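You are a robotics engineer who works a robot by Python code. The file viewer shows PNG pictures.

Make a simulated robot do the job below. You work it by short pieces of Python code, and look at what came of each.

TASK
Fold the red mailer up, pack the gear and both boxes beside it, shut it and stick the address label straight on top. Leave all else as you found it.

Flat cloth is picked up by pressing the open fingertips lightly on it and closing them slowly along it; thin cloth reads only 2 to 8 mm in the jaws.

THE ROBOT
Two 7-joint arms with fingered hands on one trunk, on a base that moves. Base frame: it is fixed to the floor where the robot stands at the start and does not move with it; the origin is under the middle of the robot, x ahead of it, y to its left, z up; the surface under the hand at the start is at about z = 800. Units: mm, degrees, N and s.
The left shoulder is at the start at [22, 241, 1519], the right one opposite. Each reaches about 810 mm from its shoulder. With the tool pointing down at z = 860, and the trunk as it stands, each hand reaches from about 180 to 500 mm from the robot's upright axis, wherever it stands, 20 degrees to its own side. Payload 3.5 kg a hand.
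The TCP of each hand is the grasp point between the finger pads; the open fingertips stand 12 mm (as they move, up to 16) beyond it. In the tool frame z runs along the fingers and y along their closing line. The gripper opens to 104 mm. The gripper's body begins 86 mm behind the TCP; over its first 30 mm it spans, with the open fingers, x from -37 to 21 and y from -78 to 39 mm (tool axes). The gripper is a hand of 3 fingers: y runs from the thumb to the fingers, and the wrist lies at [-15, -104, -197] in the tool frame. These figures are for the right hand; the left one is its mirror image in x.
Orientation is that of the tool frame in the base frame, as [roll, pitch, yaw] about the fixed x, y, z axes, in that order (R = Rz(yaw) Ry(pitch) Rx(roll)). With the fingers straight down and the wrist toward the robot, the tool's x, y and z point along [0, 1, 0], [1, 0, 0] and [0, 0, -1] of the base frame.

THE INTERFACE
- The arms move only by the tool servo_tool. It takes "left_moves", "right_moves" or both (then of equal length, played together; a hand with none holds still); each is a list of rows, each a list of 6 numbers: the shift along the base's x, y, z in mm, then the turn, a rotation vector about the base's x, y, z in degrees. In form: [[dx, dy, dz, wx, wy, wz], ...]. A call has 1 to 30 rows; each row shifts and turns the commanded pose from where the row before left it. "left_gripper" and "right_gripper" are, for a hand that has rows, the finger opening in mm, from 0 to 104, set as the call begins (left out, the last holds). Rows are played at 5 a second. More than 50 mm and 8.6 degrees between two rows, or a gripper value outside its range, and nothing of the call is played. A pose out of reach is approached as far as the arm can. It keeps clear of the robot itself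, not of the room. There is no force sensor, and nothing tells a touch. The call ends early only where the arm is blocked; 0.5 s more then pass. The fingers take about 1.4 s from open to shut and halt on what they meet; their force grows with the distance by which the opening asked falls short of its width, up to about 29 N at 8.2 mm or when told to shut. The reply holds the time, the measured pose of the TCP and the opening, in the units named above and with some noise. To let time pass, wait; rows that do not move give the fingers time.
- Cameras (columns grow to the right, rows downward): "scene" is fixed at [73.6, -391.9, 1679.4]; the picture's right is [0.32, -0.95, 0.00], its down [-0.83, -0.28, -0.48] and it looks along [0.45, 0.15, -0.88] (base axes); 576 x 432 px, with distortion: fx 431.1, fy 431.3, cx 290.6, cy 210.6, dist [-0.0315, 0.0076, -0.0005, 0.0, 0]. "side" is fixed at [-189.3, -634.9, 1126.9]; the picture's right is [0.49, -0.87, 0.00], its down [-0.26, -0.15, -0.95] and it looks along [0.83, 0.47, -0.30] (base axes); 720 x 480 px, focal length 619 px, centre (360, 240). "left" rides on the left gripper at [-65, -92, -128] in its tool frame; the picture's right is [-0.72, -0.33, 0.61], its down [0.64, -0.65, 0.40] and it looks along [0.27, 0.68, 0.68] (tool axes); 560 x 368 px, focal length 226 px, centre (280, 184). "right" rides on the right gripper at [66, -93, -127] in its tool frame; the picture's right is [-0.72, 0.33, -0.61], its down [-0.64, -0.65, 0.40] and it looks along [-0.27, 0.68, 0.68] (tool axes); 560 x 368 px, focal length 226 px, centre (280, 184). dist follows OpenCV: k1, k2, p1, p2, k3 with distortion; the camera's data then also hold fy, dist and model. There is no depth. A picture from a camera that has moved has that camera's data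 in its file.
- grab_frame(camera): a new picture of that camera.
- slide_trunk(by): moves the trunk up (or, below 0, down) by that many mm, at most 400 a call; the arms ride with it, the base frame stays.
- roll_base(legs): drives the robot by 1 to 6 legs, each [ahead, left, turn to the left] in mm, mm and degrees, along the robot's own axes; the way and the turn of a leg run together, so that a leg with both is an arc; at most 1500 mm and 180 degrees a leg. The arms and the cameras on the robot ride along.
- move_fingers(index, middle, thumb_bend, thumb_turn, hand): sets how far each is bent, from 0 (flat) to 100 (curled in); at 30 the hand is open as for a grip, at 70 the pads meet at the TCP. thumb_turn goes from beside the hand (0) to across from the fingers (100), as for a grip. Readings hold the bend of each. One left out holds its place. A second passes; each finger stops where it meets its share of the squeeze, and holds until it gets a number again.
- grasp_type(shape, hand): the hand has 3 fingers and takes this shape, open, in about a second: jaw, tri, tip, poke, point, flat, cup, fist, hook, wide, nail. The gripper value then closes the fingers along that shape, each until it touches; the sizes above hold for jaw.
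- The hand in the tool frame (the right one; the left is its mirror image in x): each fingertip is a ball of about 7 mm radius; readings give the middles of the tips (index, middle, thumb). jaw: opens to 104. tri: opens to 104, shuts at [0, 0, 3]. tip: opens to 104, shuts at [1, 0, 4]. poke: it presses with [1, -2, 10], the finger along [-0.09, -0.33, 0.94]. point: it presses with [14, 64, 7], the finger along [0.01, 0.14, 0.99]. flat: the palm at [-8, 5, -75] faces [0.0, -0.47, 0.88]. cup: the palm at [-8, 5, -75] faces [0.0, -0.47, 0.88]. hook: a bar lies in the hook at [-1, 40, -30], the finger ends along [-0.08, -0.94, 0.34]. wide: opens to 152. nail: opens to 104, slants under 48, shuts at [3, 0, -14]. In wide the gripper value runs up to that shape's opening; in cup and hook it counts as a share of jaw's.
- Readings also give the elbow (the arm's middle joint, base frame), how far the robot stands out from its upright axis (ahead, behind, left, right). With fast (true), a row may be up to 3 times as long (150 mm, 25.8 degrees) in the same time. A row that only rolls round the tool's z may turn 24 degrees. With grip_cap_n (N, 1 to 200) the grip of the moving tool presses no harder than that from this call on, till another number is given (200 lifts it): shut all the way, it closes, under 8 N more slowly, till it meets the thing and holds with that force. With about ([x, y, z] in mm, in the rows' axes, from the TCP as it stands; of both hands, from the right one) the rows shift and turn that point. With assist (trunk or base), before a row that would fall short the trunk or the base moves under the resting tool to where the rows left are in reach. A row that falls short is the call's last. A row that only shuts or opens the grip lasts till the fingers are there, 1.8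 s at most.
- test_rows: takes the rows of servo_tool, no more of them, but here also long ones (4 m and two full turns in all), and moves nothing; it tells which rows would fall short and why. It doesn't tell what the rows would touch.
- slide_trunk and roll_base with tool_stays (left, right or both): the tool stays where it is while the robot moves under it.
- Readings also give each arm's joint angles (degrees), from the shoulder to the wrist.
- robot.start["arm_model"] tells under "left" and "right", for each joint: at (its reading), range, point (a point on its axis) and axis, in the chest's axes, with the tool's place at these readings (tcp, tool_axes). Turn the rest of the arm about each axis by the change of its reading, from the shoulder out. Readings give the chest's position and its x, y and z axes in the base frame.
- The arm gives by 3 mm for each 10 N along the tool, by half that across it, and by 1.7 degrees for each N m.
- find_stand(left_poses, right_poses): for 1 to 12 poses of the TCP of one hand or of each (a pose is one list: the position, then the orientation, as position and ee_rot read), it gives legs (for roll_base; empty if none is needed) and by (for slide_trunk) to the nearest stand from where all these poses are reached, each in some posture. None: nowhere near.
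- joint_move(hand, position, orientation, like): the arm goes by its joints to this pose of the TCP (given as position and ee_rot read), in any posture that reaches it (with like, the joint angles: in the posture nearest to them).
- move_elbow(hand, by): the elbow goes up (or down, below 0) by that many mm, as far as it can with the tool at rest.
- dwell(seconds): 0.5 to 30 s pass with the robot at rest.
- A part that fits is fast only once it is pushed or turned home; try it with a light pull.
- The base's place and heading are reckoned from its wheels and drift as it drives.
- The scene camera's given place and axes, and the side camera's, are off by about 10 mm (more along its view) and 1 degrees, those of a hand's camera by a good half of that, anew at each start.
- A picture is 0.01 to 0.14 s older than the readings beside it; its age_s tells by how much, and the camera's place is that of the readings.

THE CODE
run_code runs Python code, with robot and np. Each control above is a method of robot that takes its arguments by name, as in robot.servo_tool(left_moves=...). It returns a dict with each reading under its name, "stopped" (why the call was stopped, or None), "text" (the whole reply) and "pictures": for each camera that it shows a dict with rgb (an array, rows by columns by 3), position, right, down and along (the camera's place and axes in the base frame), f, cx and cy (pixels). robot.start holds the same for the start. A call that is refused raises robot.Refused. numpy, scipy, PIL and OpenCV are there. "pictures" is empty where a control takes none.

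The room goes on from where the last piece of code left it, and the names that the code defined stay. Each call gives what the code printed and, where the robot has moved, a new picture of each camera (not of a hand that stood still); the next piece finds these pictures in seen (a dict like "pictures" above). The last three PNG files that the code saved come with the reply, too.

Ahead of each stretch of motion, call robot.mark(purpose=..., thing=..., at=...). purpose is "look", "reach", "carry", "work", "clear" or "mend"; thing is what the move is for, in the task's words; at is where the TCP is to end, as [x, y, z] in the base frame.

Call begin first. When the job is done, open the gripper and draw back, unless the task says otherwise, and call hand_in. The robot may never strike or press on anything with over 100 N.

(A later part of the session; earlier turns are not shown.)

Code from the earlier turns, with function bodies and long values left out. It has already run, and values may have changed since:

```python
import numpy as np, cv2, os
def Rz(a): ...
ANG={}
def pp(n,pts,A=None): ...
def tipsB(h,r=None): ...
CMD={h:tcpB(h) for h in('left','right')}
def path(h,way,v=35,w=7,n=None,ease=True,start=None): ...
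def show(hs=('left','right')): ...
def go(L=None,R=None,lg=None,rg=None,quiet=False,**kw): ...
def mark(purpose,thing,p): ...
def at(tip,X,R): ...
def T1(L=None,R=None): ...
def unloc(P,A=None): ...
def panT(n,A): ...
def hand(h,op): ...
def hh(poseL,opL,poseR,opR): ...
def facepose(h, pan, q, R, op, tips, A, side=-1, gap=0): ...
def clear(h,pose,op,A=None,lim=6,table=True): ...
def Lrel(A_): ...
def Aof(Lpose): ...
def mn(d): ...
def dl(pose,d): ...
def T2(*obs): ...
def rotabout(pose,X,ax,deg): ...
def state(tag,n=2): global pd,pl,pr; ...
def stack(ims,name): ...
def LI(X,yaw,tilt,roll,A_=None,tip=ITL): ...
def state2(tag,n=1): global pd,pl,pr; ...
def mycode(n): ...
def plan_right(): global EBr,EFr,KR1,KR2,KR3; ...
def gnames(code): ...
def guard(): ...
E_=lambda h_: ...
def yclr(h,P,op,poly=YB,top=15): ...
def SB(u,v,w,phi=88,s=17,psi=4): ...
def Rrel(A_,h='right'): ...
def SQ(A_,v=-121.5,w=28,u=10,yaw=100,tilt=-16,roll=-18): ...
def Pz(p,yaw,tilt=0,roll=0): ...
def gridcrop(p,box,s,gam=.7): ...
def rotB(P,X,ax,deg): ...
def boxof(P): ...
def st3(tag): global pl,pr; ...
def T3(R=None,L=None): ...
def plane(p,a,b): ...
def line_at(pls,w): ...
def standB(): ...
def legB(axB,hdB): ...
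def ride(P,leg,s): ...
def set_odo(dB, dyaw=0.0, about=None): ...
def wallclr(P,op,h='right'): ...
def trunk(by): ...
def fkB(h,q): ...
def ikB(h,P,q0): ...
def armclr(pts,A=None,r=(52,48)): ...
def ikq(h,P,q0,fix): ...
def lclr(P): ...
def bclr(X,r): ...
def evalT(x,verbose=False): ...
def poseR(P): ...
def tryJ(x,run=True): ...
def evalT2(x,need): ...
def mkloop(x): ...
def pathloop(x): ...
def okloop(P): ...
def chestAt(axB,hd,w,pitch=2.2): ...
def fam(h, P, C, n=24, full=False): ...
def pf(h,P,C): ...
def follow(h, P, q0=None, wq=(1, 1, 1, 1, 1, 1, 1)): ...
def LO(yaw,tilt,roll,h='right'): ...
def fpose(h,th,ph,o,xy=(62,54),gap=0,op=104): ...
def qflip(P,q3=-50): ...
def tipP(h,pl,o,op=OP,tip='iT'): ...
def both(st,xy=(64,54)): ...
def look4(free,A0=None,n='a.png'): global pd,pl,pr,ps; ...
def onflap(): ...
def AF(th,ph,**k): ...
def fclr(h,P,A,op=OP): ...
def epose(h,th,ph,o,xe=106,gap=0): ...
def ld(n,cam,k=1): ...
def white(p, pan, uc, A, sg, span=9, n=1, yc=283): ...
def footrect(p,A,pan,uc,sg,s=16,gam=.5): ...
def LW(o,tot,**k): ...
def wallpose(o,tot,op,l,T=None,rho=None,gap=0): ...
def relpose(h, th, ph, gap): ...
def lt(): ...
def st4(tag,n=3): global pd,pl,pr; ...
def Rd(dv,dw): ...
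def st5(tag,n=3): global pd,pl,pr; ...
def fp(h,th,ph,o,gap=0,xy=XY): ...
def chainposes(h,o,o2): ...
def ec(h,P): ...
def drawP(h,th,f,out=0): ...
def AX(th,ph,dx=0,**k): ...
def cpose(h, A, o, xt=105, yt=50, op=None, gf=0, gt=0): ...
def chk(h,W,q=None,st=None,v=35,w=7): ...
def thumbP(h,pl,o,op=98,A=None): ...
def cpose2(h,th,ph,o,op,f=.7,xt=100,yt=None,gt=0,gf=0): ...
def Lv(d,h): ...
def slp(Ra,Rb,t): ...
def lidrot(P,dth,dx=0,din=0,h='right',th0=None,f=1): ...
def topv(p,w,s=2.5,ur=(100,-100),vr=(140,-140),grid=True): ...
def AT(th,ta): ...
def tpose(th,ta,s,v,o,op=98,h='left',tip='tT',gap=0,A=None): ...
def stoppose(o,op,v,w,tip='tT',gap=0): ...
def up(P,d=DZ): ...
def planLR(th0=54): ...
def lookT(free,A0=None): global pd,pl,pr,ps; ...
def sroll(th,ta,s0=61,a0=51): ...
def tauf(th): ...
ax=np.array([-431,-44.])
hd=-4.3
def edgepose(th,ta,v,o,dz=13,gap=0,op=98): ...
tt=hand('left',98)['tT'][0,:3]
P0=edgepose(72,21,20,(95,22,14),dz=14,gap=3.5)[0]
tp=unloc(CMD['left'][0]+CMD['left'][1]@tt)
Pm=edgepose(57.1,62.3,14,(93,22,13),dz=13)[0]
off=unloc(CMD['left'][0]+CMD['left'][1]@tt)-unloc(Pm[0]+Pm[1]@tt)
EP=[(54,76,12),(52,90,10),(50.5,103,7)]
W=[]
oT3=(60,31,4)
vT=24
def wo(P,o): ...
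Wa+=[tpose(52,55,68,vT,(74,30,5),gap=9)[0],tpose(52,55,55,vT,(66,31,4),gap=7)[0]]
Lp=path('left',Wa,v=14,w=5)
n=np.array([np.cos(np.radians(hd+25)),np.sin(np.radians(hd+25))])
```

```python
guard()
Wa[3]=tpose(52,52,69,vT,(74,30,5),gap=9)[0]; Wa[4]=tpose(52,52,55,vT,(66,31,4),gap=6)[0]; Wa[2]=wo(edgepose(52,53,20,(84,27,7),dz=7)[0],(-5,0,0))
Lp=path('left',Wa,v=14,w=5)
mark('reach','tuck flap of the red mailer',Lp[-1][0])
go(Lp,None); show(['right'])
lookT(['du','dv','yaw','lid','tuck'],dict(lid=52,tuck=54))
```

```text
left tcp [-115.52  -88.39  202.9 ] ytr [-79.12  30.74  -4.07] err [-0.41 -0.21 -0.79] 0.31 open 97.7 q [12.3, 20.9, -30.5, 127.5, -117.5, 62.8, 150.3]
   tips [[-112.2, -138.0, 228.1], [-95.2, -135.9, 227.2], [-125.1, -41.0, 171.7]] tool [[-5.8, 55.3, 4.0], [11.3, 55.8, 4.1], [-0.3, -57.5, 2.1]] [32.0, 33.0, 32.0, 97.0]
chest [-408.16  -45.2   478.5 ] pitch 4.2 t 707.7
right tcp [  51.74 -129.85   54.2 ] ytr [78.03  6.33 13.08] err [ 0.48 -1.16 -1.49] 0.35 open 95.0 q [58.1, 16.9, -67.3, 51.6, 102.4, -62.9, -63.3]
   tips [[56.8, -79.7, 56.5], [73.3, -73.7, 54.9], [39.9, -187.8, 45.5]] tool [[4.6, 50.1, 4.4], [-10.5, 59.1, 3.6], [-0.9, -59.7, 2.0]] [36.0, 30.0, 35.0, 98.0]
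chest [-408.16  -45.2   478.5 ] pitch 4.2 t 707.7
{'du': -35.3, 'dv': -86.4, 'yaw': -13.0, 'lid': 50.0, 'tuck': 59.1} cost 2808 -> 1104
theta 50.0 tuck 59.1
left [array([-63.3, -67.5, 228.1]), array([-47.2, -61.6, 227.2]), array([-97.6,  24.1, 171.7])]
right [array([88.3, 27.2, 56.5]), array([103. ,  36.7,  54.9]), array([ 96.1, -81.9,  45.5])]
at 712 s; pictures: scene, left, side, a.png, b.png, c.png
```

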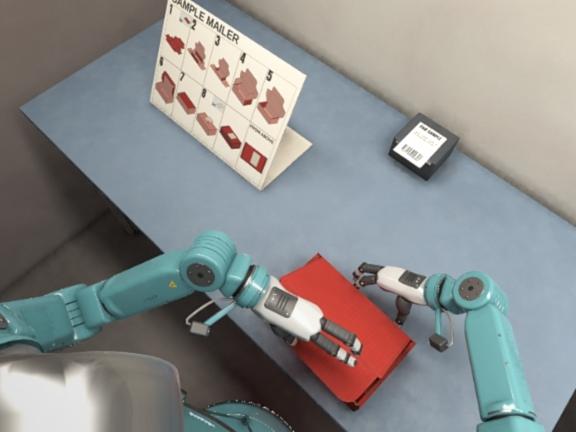

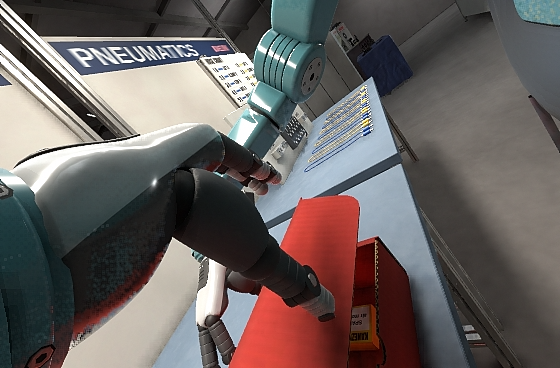

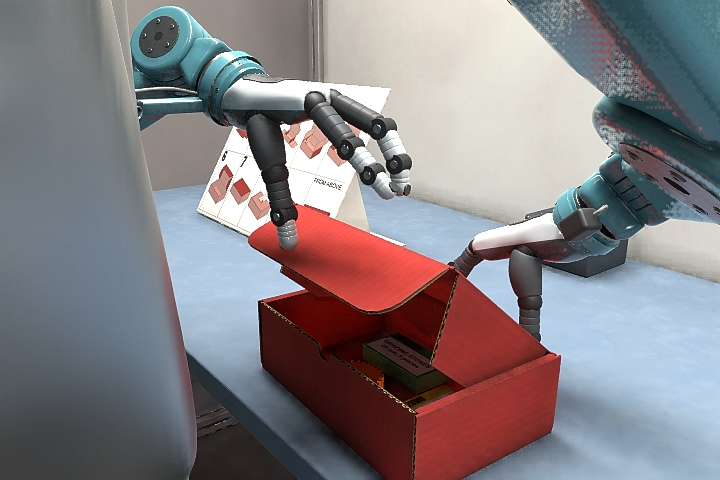

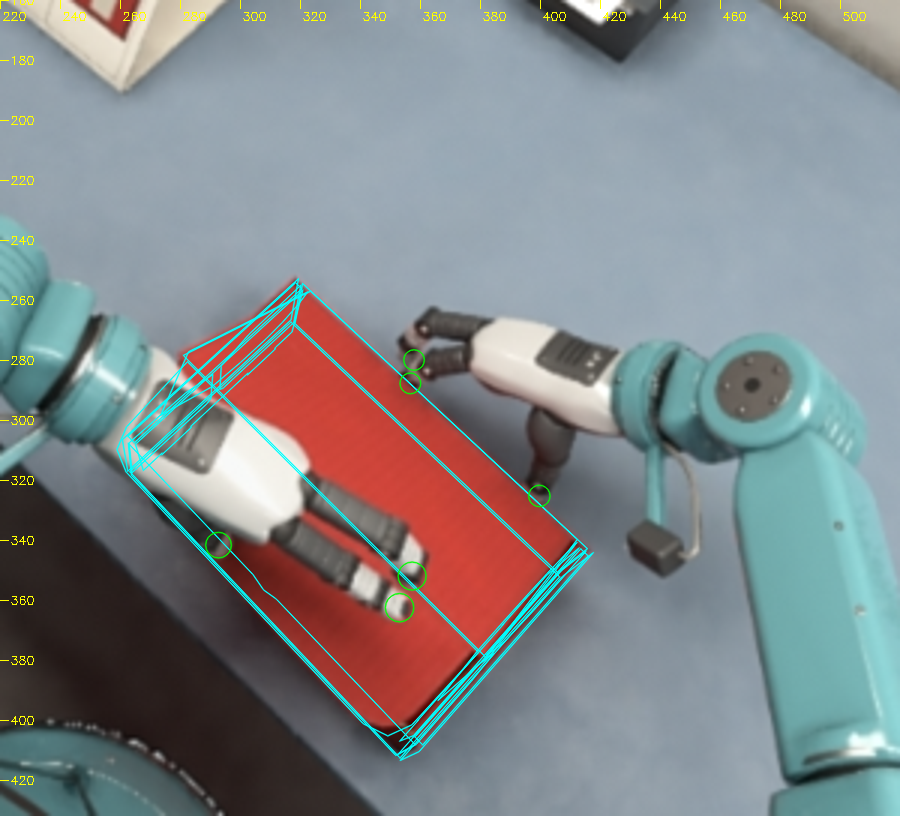

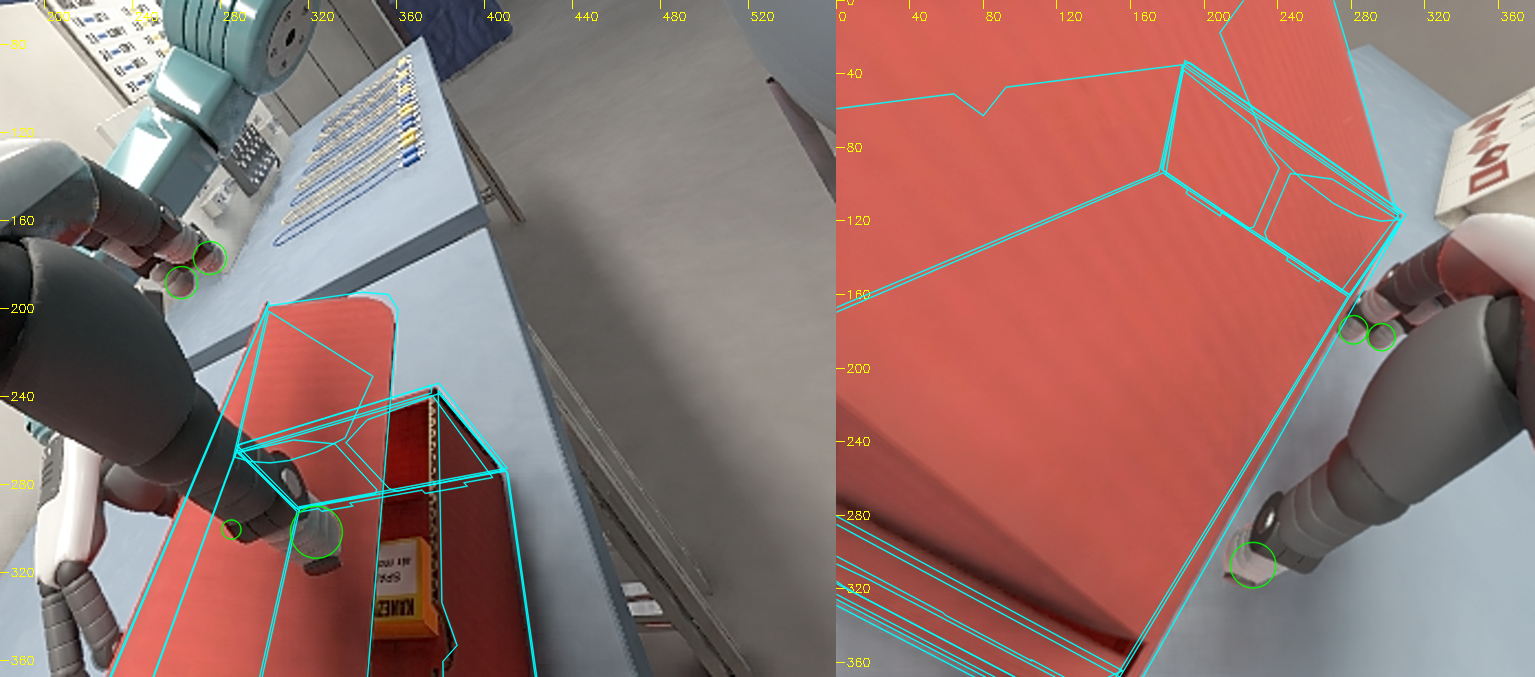

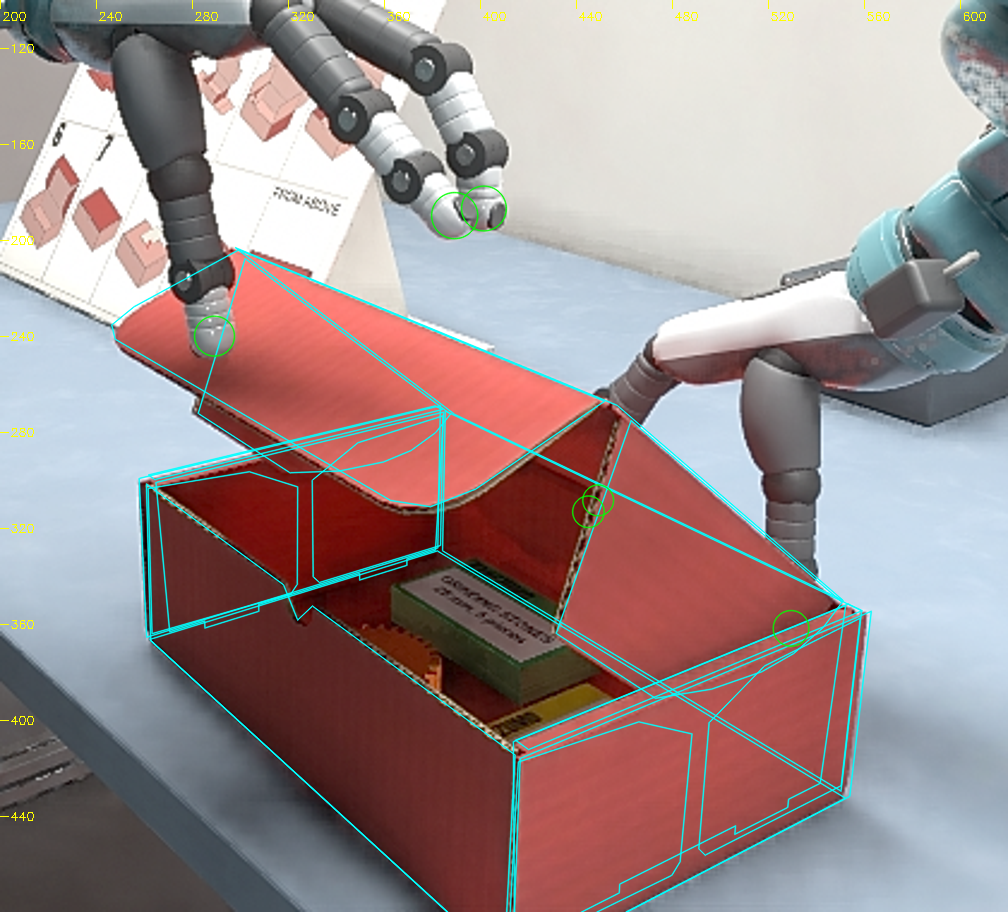

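```python
guard()
lookT(['du','dv','yaw','lid','tuck'])
print(unloc(CMD['left'][0]+CMD['left'][1]@tt).round(1))
Rt,t_=panT('tuck',ANG); print('thumb on tuck',((tipsB('left')[2]-t_)@Rt-[309.5,0,0]).round(1))
TQ=[(50,59,54,(64,31,4),2.5,0),(52,73,52,(61,31,4),2,1.5),(53,90,50,(60,31,4),1,3.5),(54,108,47,(60,31,4),0,5)]
W=[wo(tpose(th,ta,s,vT,o,gap=g)[0],(d,0,0)) for th,ta,s,o,g,d in TQ]
Lp=path('left',W,v=9,w=5)
print(len(Lp),[unloc(P[0]+P[1]@tt).round().tolist() for P in W],chk('left',W)[-1],[hh(P,98,CMD['right'],104) for P in W[-1:]])
print(T1(Lp,None))
```

```text
{'du': -35.2, 'dv': -86.3, 'yaw': -13.0, 'lid': 49.9, 'tuck': 61.5} cost 1188 -> 1149
theta 49.9 tuck 61.5
left [array([-63.3, -67.7, 228.1]), array([-47.3, -61.8, 227.2]), array([-97.7,  23.9, 171.7])]
right [array([88.2, 27.2, 56.5]), array([102.9,  36.7,  54.9]), array([ 96.1, -81.9,  45.5])]
[-96.7  23.7 172.2]
thumb on tuck [ 56.7  23.9 -17.3]
9 [[-93.0, 24.0, 168.0], [-89.0, 24.0, 150.0], [-78.0, 24.0, 135.0], [-63.0, 24.0, 125.0]] ([11, 18, -31, 117, -120, 55, 144], 'e', 0.0, 'dq', 4, 'q6', 55) [('mT/cam', 73.6)]
every row is in reach
at 719 s; pictures: scene, right, side, a.png, b.png, c.png
```

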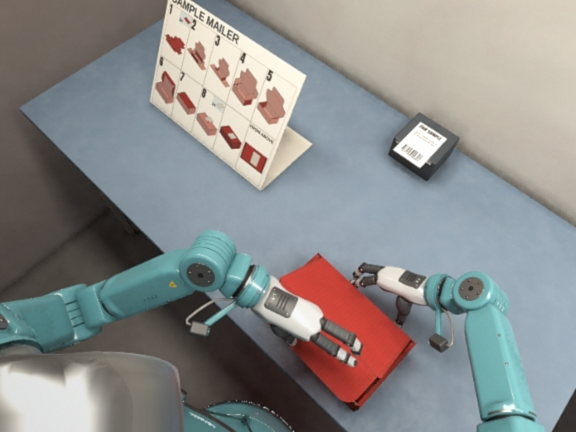

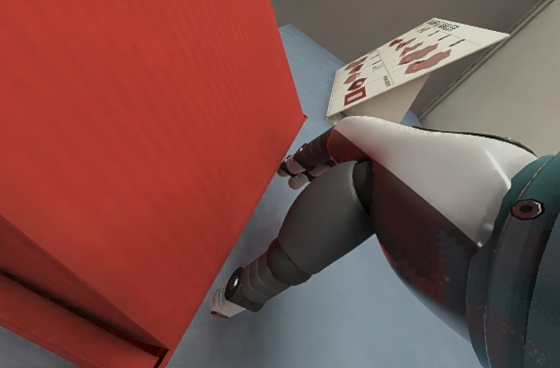

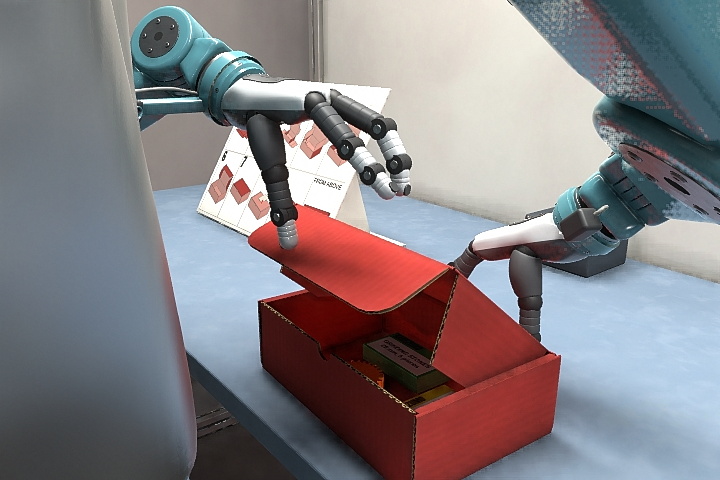

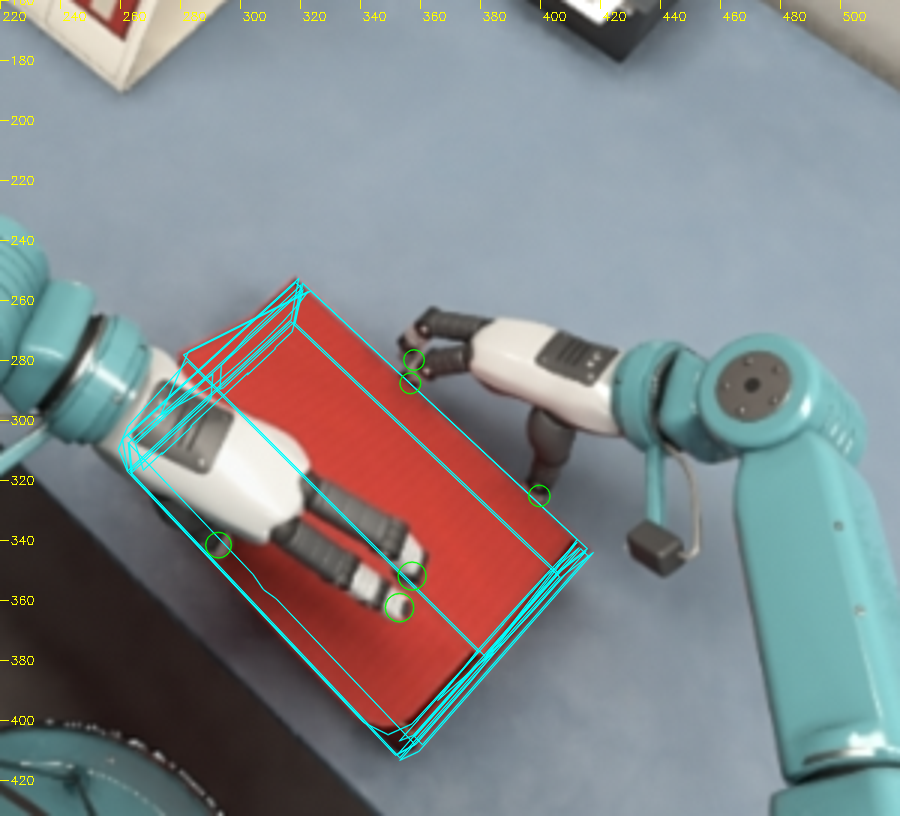

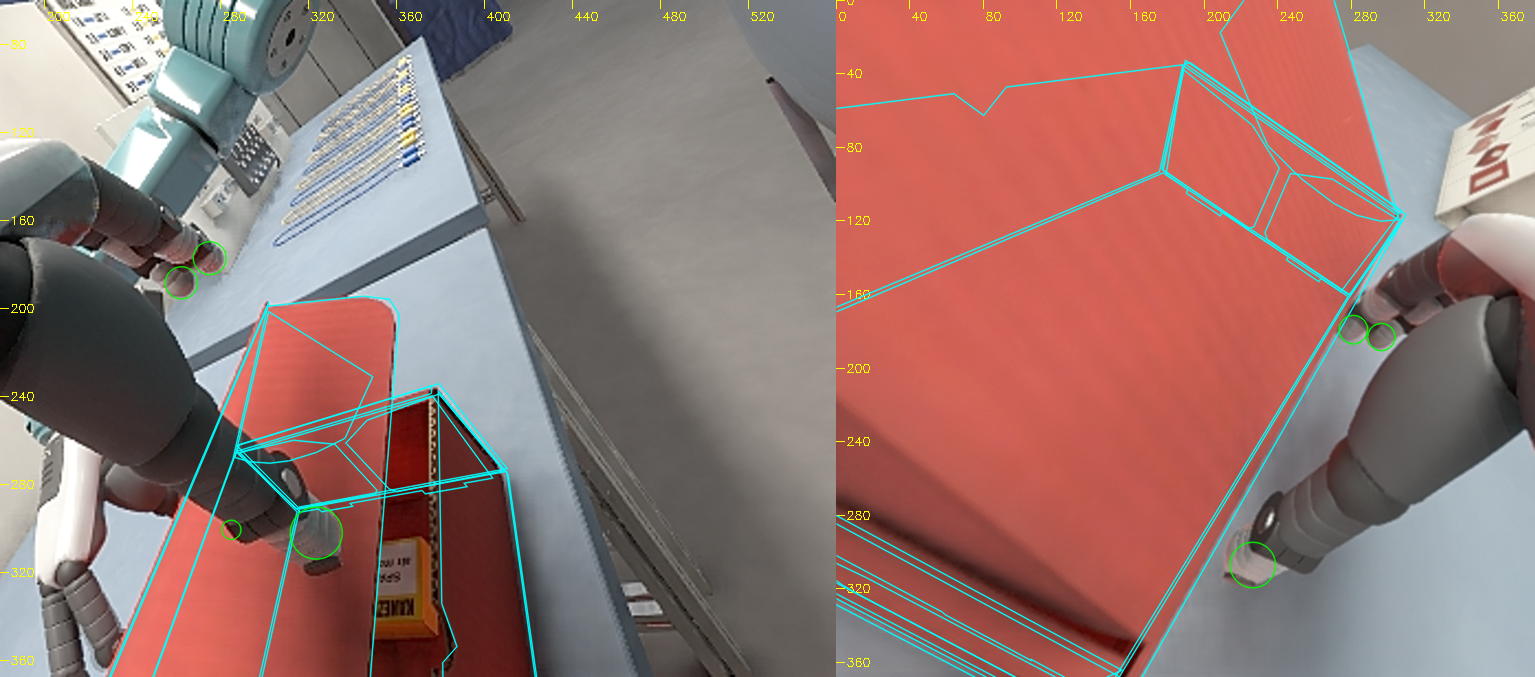

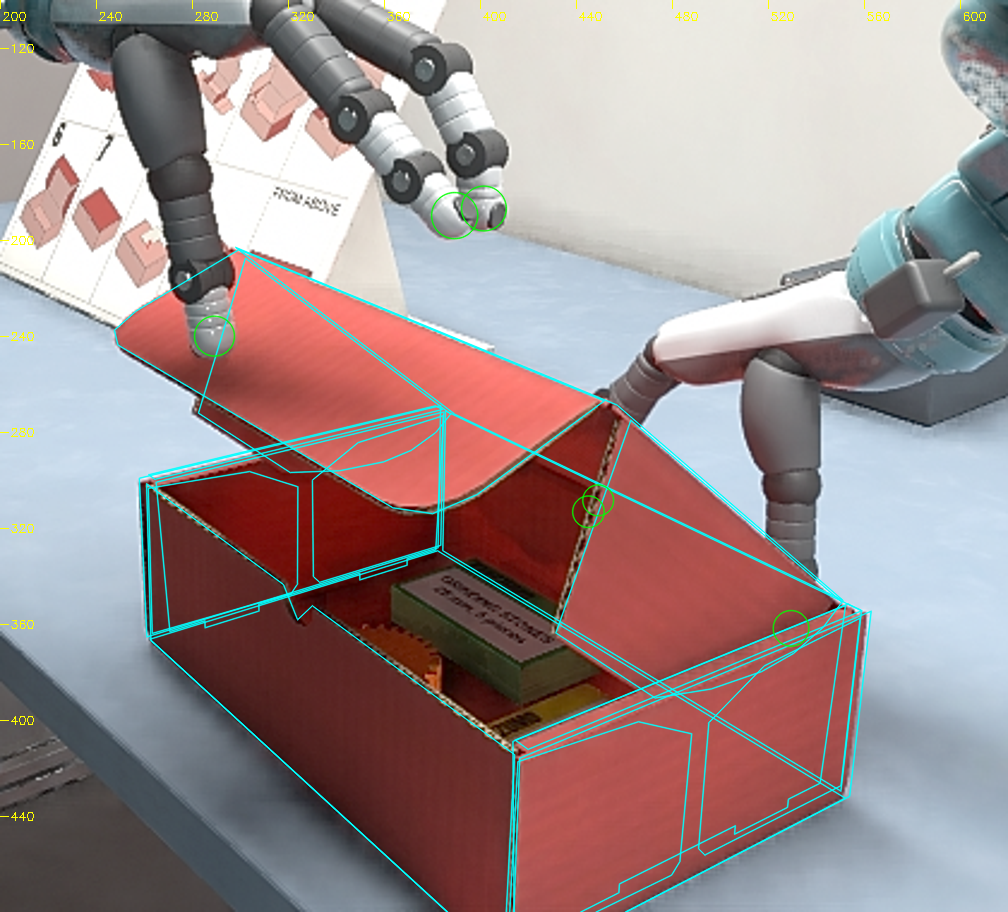

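```python
guard()
mark('work','tuck flap of the red mailer',Lp[-1][0])
go(Lp,None); show(['right'])
lookT(['du','dv','yaw','lid','tuck'],dict(lid=55,tuck=104))
Rt,t_=panT('tuck',ANG); print('thumb on tuck',((tipsB('left')[2]-t_)@Rt-[309.5,0,0]).round(1),'edge',unloc(pp('tuck',[[379,0,0]])[0]).round(1))
```

```text
left tcp [-78.49 -93.24 154.2 ] ytr [-72.9   30.73  -4.31] err [-1.43  0.95 -2.15] 0.38 open 98.2 q [10.5, 18.3, -30.6, 117.4, -120.1, 55.5, 144.4]
   tips [[-69.8, -142.2, 179.4], [-53.2, -138.3, 178.5], [-93.2, -47.7, 123.0]] tool [[-5.8, 55.3, 4.0], [11.3, 55.8, 4.1], [-0.5, -57.1, 2.4]] [32.0, 33.0, 32.0, 97.0]
chest [-408.62  -45.    478.5 ] pitch 4.2 t 722.3
right tcp [  51.73 -129.34   54.5 ] ytr [78.03  6.33 13.08] err [ 0.46 -0.65 -1.19] 0.35 open 95.0 q [58.1, 16.9, -67.3, 51.6, 102.4, -62.8, -63.2]
   tips [[56.5, -74.8, 58.1], [73.2, -73.2, 55.2], [39.9, -187.2, 45.8]] tool [[5.9, 54.4, 3.9], [-10.5, 59.1, 3.6], [-0.9, -59.7, 2.0]] [34.0, 30.0, 35.0, 97.0]
chest [-408.62  -45.    478.5 ] pitch 4.2 t 722.3
{'du': -33.8, 'dv': -87.2, 'yaw': -13.2, 'lid': 54.1, 'tuck': 108.5} cost 2371 -> 901
theta 54.1 tuck 108.5
left [array([-22.4, -61.8, 179.4]), array([ -7.1, -54.2, 178.5]), array([-66.9,  24.8, 123. ])]
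right [array([85.1, 32.7, 58.1]), array([101. ,  38.1,  55.2]), array([ 94.6, -80.6,  45.8])]
thumb on tuck [48.  24.8 -6.7] edge [-66.9  -0.  100.5]
at 726 s; pictures: scene, right, left, side, a.png, b.png, c.png
```

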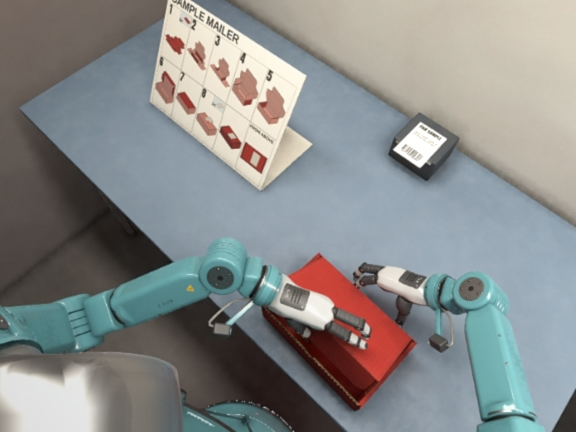

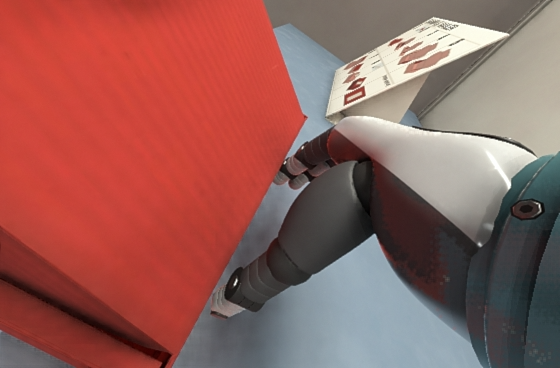

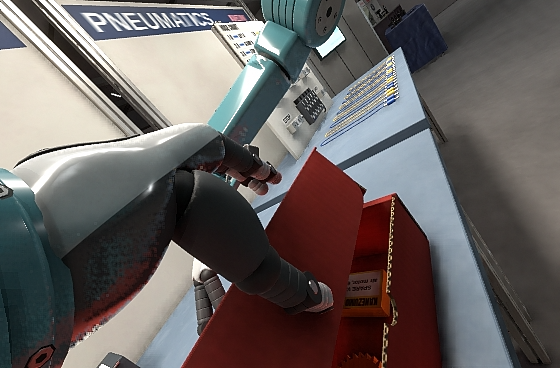

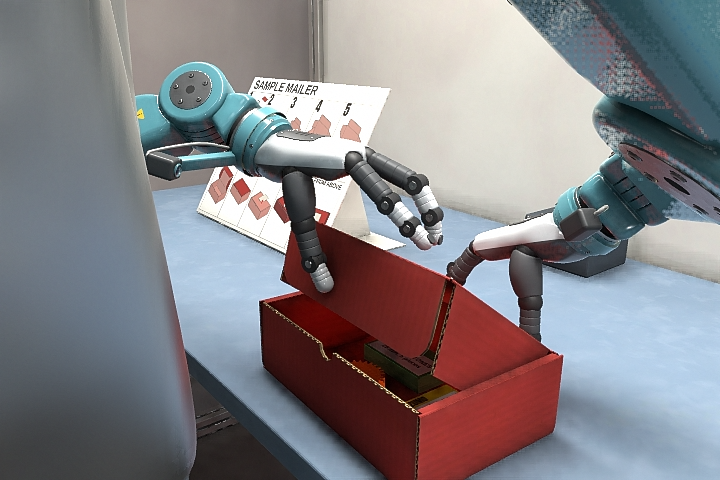

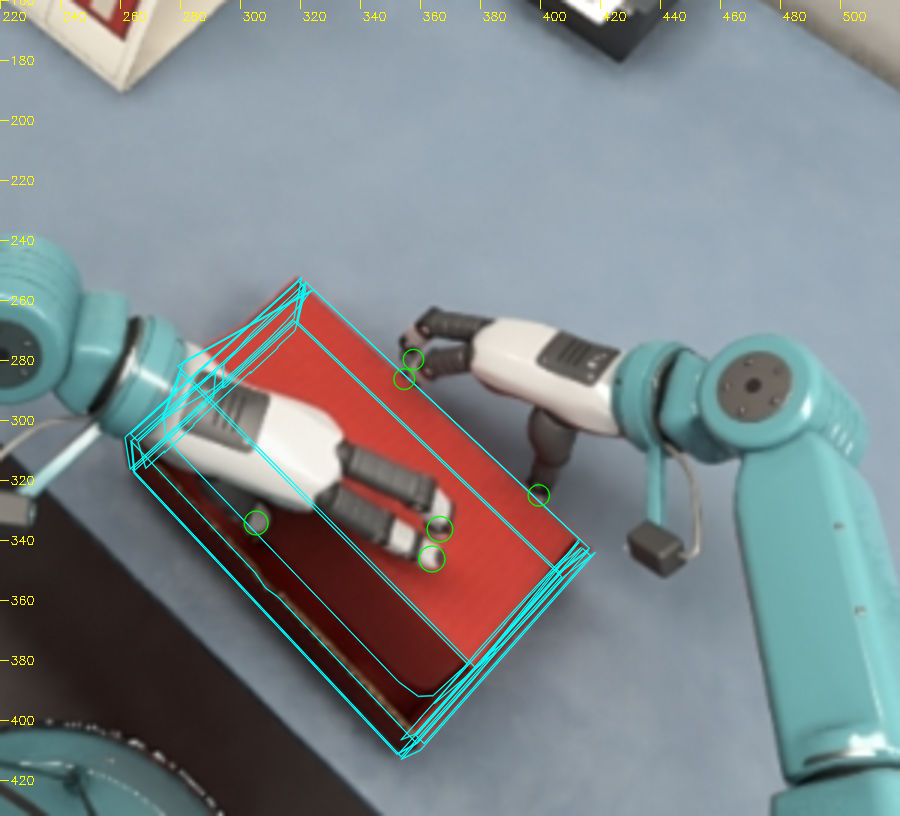

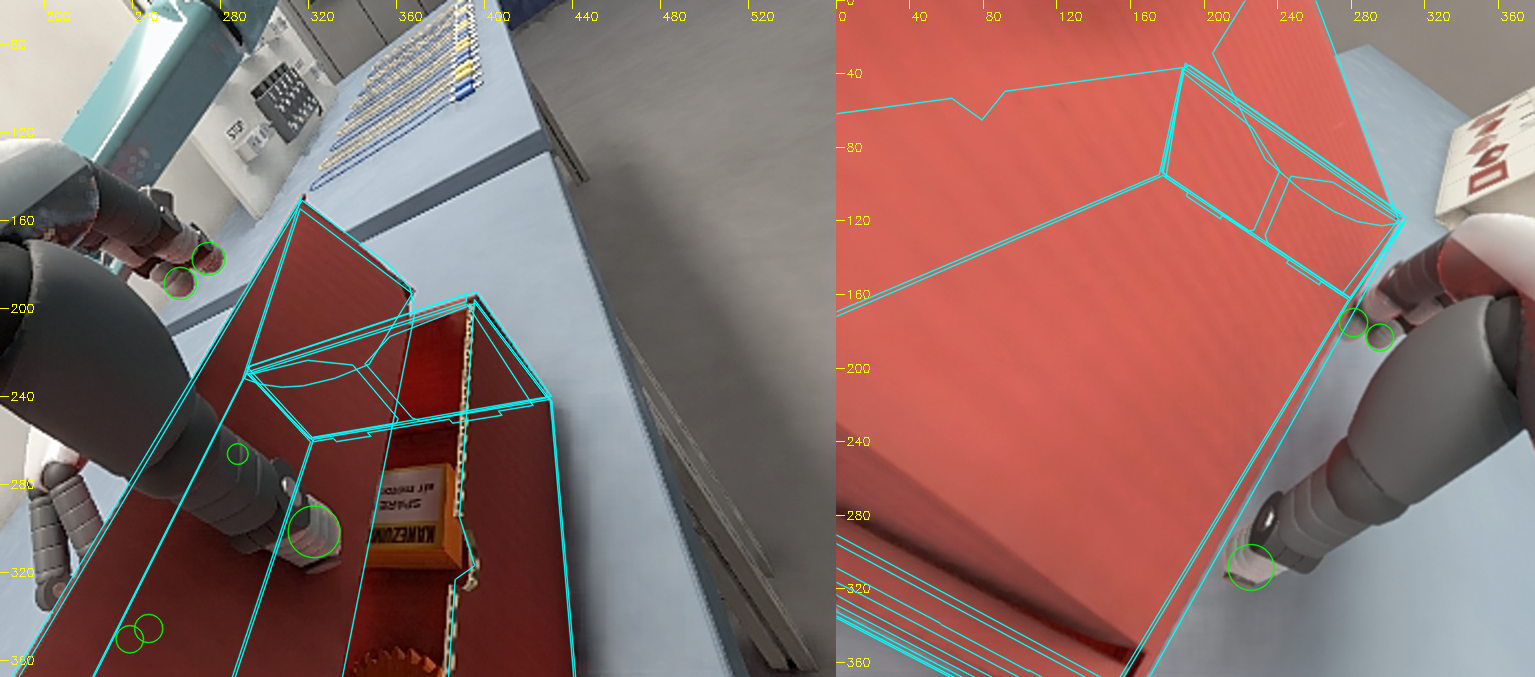

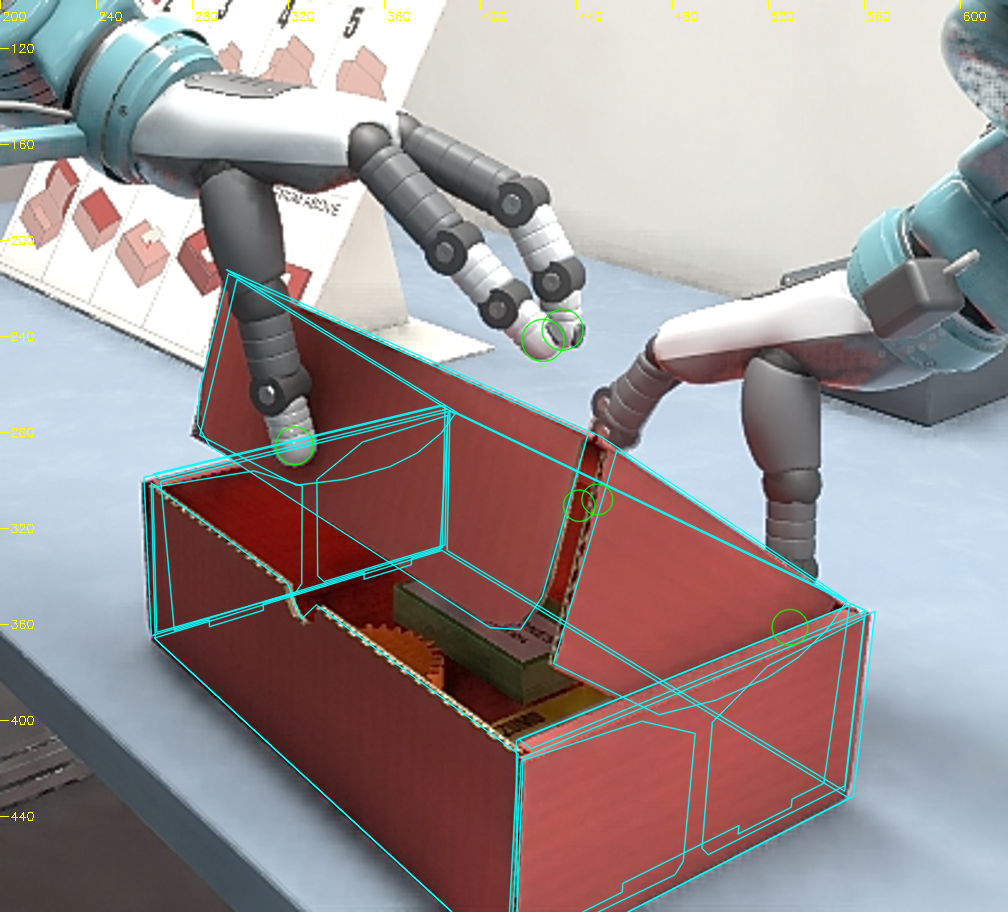

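```python
guard()
c=CMD['left']; T0=(c[0]+c[1]@tt,c[1]); W=[]
for d in(4,8.5,12.7):
    p,_=lidrot(T0,d,h='left'); W.append((p-c[1]@tt,c[1])); print(unloc(p).round(1))
Lp=path('left',W,n=6)
mark('work','tuck flap of the red mailer',Lp[-1][0])
go(Lp,None); show(['right'])
lookT(['du','dv','yaw','lid','tuck'],dict(lid=66.5,tuck=108))
Rt,t_=panT('tuck',ANG); print('thumb on tuck',((tipsB('left')[2]-t_)@Rt-[309.5,0,0]).round(1),'edge',unloc(pp('tuck',[[379,0,0]])[0]).round(1))
```

```text
[-67.6  24.3 114.6]
[-70.1  24.3 102.8]
[-71.6  24.3  91.7]
left tcp [-84.51 -91.69 122.2 ] ytr [-73.05  30.83  -4.19] err [-0.64  0.9  -1.06] 0.27 open 92.2 q [7.5, 18.7, -31.3, 113.6, -117.9, 51.5, 137.9]
   tips [[-75.9, -140.6, 147.5], [-59.3, -136.7, 146.6], [-97.6, -49.6, 92.5]] tool [[-5.8, 55.3, 4.0], [11.3, 55.8, 4.1], [0.0, -53.1, 2.9]] [32.0, 33.0, 37.0, 98.0]
chest [-408.16  -45.2   478.5 ] pitch 4.2 t 728.7
right tcp [  51.64 -130.29   54.  ] ytr [77.85  6.34 12.88] err [ 0.37 -1.6  -1.69] 0.44 open 94.1 q [58.1, 16.9, -67.3, 51.6, 102.4, -62.8, -63.2]
   tips [[55.2, -81.0, 56.4], [73.4, -74.2, 54.7], [39.6, -188.2, 45.3]] tool [[6.0, 48.9, 4.5], [-10.5, 59.1, 3.6], [-0.9, -59.7, 2.0]] [37.0, 30.0, 35.0, 97.0]
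chest [-408.16  -45.2   478.5 ] pitch 4.2 t 728.7
{'du': -34.1, 'dv': -87.7, 'yaw': -12.7, 'lid': 65.1, 'tuck': 111.0} cost 1002 -> 763
theta 65.1 tuck 111.0
left [array([-29.2, -60.8, 147.5]), array([-13.8, -53.3, 146.6]), array([-70.3,  23.3,  92.5])]
right [array([85.7, 26.2, 56.4]), array([101.9,  36.8,  54.7]), array([ 94. , -81.8,  45.3])]
thumb on tuck [49.  23.3 -5.8] edge [-65.9   0.   71.7]
at 733 s; pictures: scene, left, side, a.png, b.png, c.png
```

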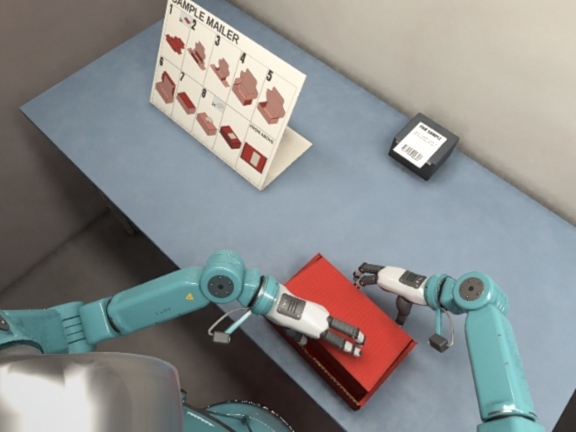

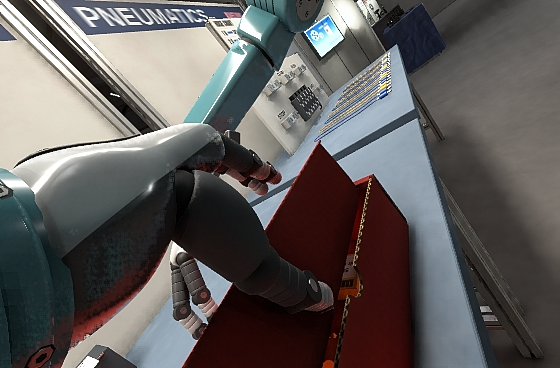

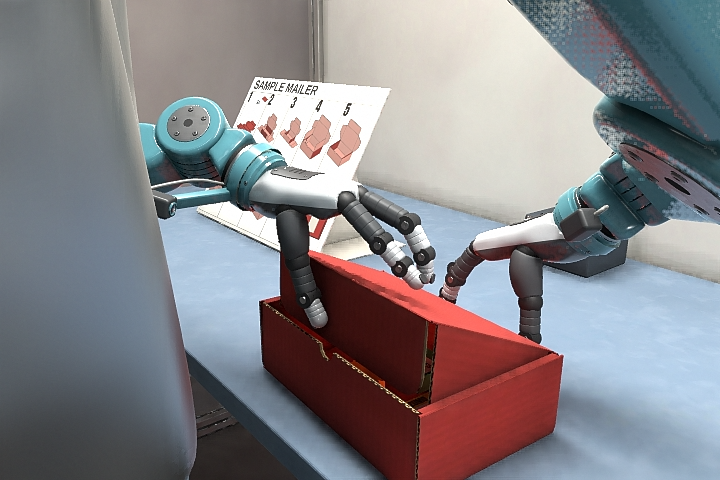

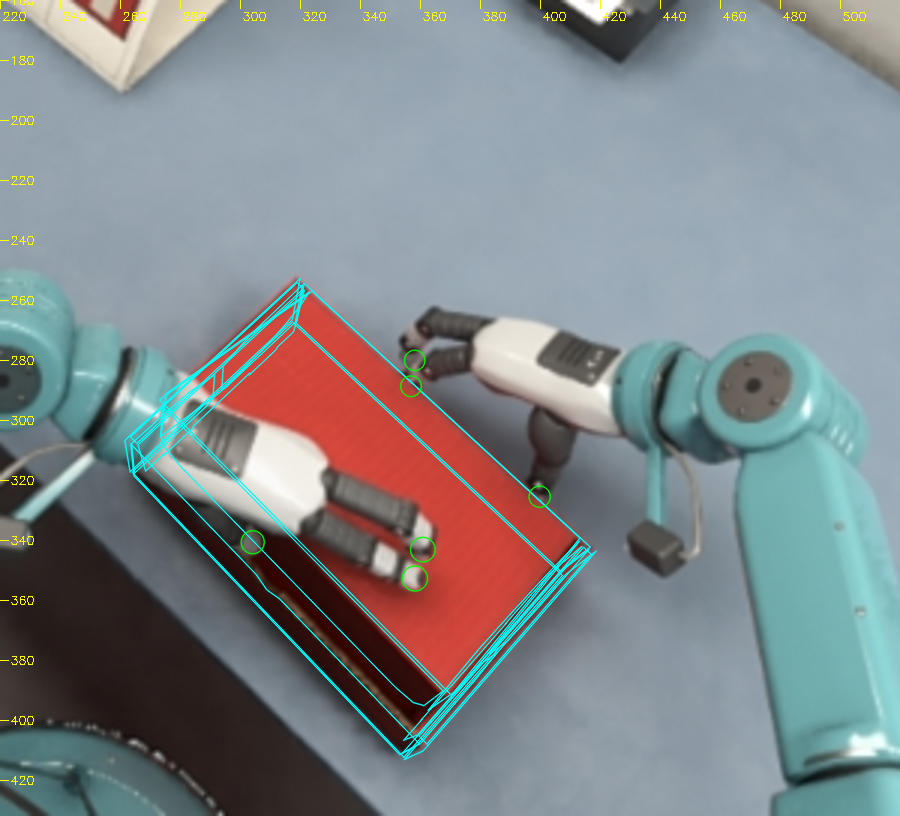

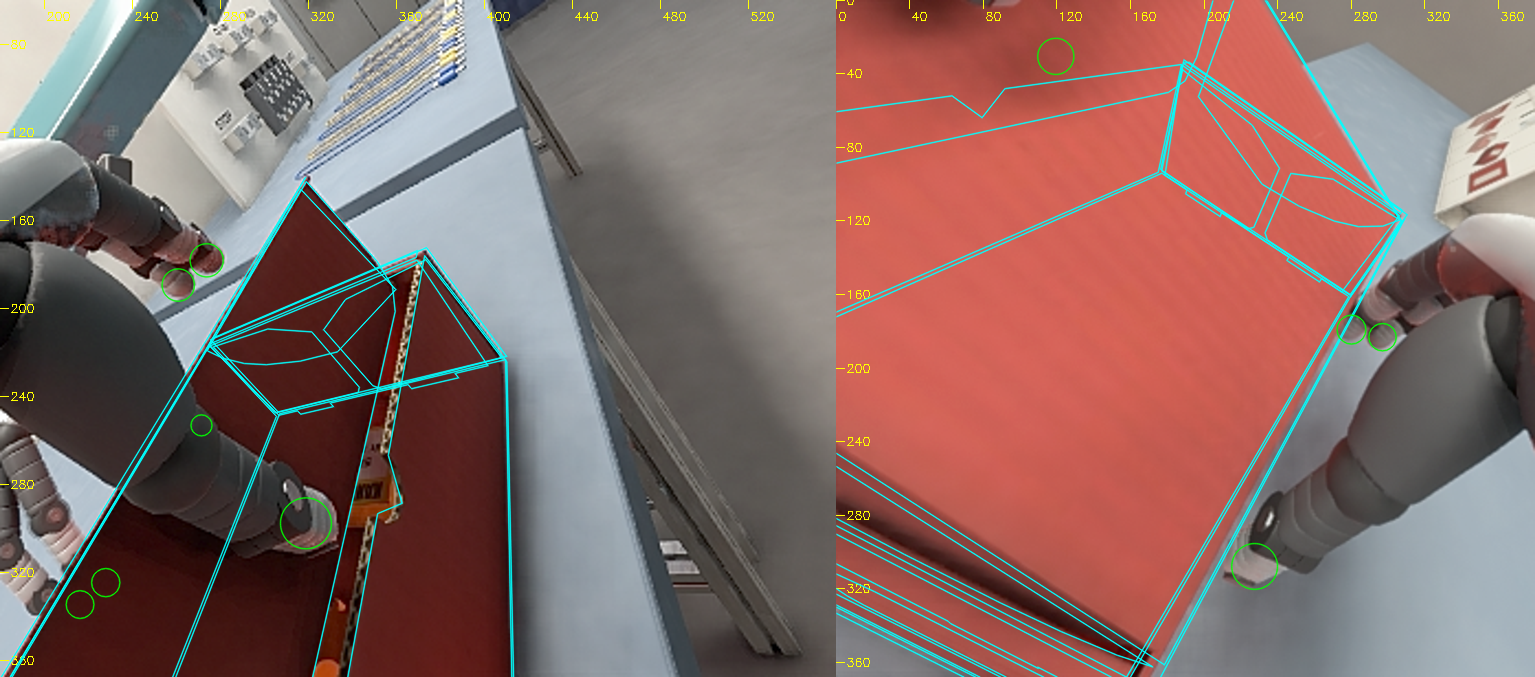

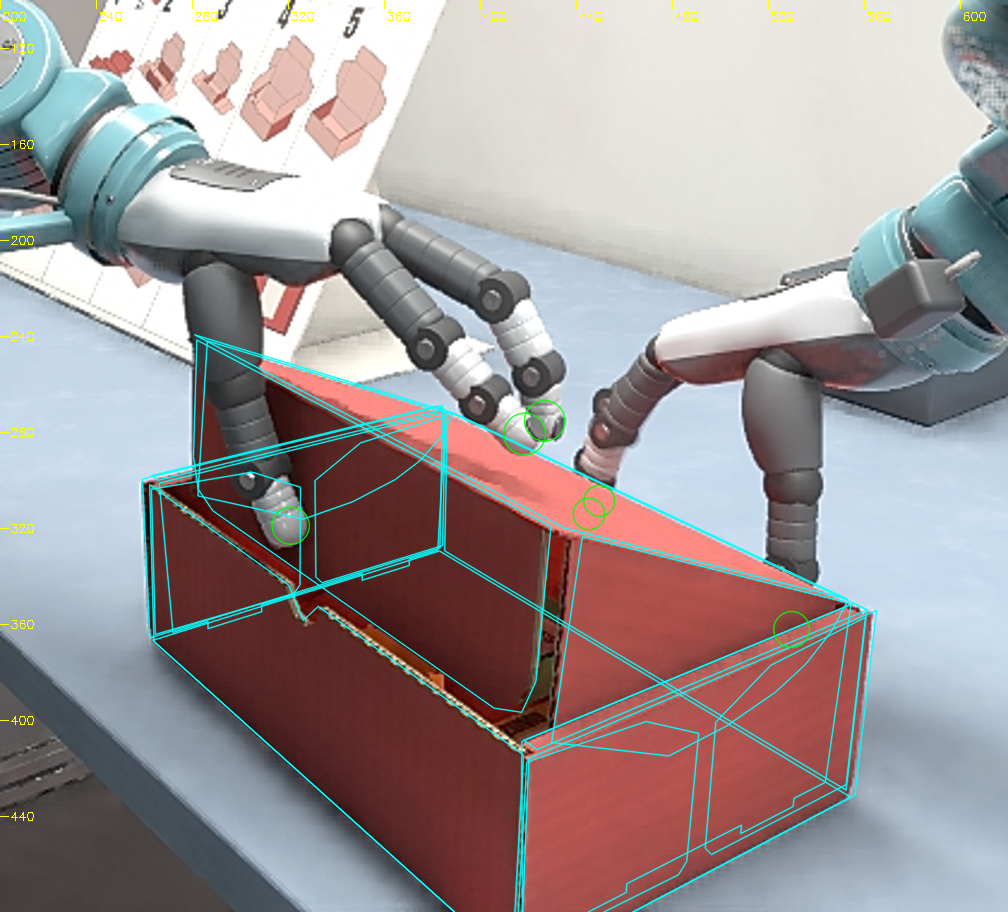

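```python
guard()
def lpress(th,x,v,o,gap=0):
    A=AT(th,95)
    return facepose('left','lid',(155+x,v),LO(*o,'left'),98,['iT','mT'],A,gap=gap),A
c=CMD['left']; Ta=c[0]+c[1]@tt
PA=at(tt,Ta+[0,0,-2.5],LO(60,23.5,4,'left'))
it=hand('left',98)['iT'][0,:3]
Rl,tl=panT('lid',AT(67,100)); print('A index',unloc(PA[0]+PA[1]@it).round(1),((PA[0]+PA[1]@it-tl)@Rl-[155,0,0]).round(1))
W=[PA]
for th,o,g in[(71,(59,16,4),0),(76,(55,11,4),0),(83,(53,12,3),0),(90,(53,15,1),0)]:
    P,A=lpress(th,121,-62,o,g); W.append(P)
    A['tuck']={71:94,76:91,83:90,90:90}[th]
    print(th,unloc(P[0]+P[1]@it).round(),unloc(P[0]+P[1]@tt).round(),clear('left',P,98,A,lim=12),hh(P,98,CMD['right'],104),round(((P[0]+P[1]@np.array([-68,-98,-132.]))[:2]-ax)@n-22))
Lp=path('left',W,v=8,w=4); print(len(Lp),chk('left',W)[-1]); print([clear('left',P,98,AT(76,91),lim=30).get('tT-F') for P in Lp])
print(T1(Lp,None))
```

```text
A index [-24.5 -67.4 133.8] [118.7 -67.4 -11.4]
71 [-32. -62. 123.] [-83.  34.  93.] {'tT-tuck': -1.2, 'iT-lid': -0.0, 't-tuck': 0.2, 'mT-lid': 3.7, 'i-lid': 6.9, 't-lid': 7.1, 'tT-F': 9.1, 'm-lid': 10.6} ('m/cam', 88.5) 229
76 [-35. -62. 113.] [-94.  32.  92.] {'iT-lid': -0.0, 'mT-lid': 2.3, 'i-lid': 7.0, 'm-lid': 9.3, 'tT-tuck': 10.5, 't-tuck': 11.4} ('m/cam', 91.3) 213
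83 [-39. -62.  99.] [-101.   30.   76.] {'iT-lid': -0.0, 'mT-lid': 0.8, 'i-lid': 7.1, 'm-lid': 7.9} ('m/cam', 99.6) 201
90 [-41. -62.  85.] [-102.   29.   56.] {'mT-lid': -0.0, 'iT-lid': 0.3, 'm-lid': 7.1, 'i-lid': 7.4} ('m/cam', 108.8) 194
12 ([4, 15, -37, 117, -148, 59, 158], 'e', 0.0, 'dq', 8, 'q6', 59)
[8.6, 7.7, 7.4, 7.3, 9.2, 12.2, 13.9, 13.1, 13.9, 14.5, 14.8, 14.7]
every row is in reach
at 735 s; pictures: scene, side
```

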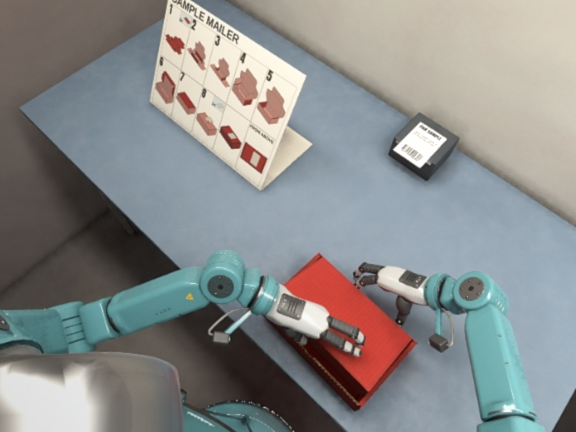

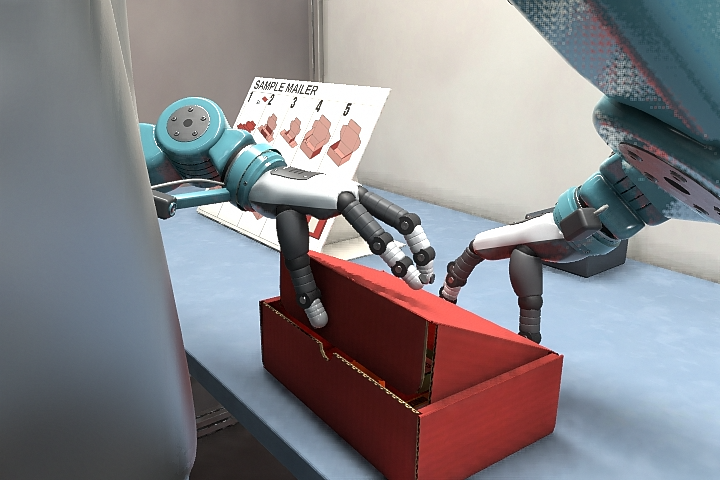

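```python
guard()
W[0]=at(tt,Ta+[0,0,-2.0],LO(60,21.5,4,'left'))
Lp=path('left',W[:3],n=7)
mark('work','lid of the red mailer',Lp[-1][0])
go(Lp,None)
lookT(['du','dv','yaw','lid'],dict(lid=76,tuck=92))
```

```text
left tcp [-96.29 -87.1  106.5 ] ytr [-67.7   11.27  -4.08] err [ 1.3  -0.41  0.72] 0.29 open 96.6 q [11.2, 13.3, -36.3, 118.4, -144.0, 70.7, 161.2]
   tips [[-80.2, -141.2, 114.2], [-65.0, -134.4, 112.6], [-117.6, -35.7, 92.4]] tool [[-5.4, 56.6, 3.8], [11.3, 55.8, 4.1], [0.0, -57.3, 3.0]] [32.0, 32.0, 32.0, 98.0]
chest [-408.04  -45.27  478.5 ] pitch 4.2 t 737.5
{'du': -35.7, 'dv': -86.2, 'yaw': -13.4, 'lid': 75.4} cost 1411 -> 519
theta 75.4 tuck 92
left [array([-30.6, -63.9, 114.2]), array([-17.4, -53.8, 112.6]), array([-91.4,  30.1,  92.4])]
right [array([86.7, 26.4, 55.2]), array([102.8,  38.6,  54.7]), array([ 96.8, -80.1,  45.5])]
at 742 s; pictures: scene, left, side, a.png, b.png, c.png
```

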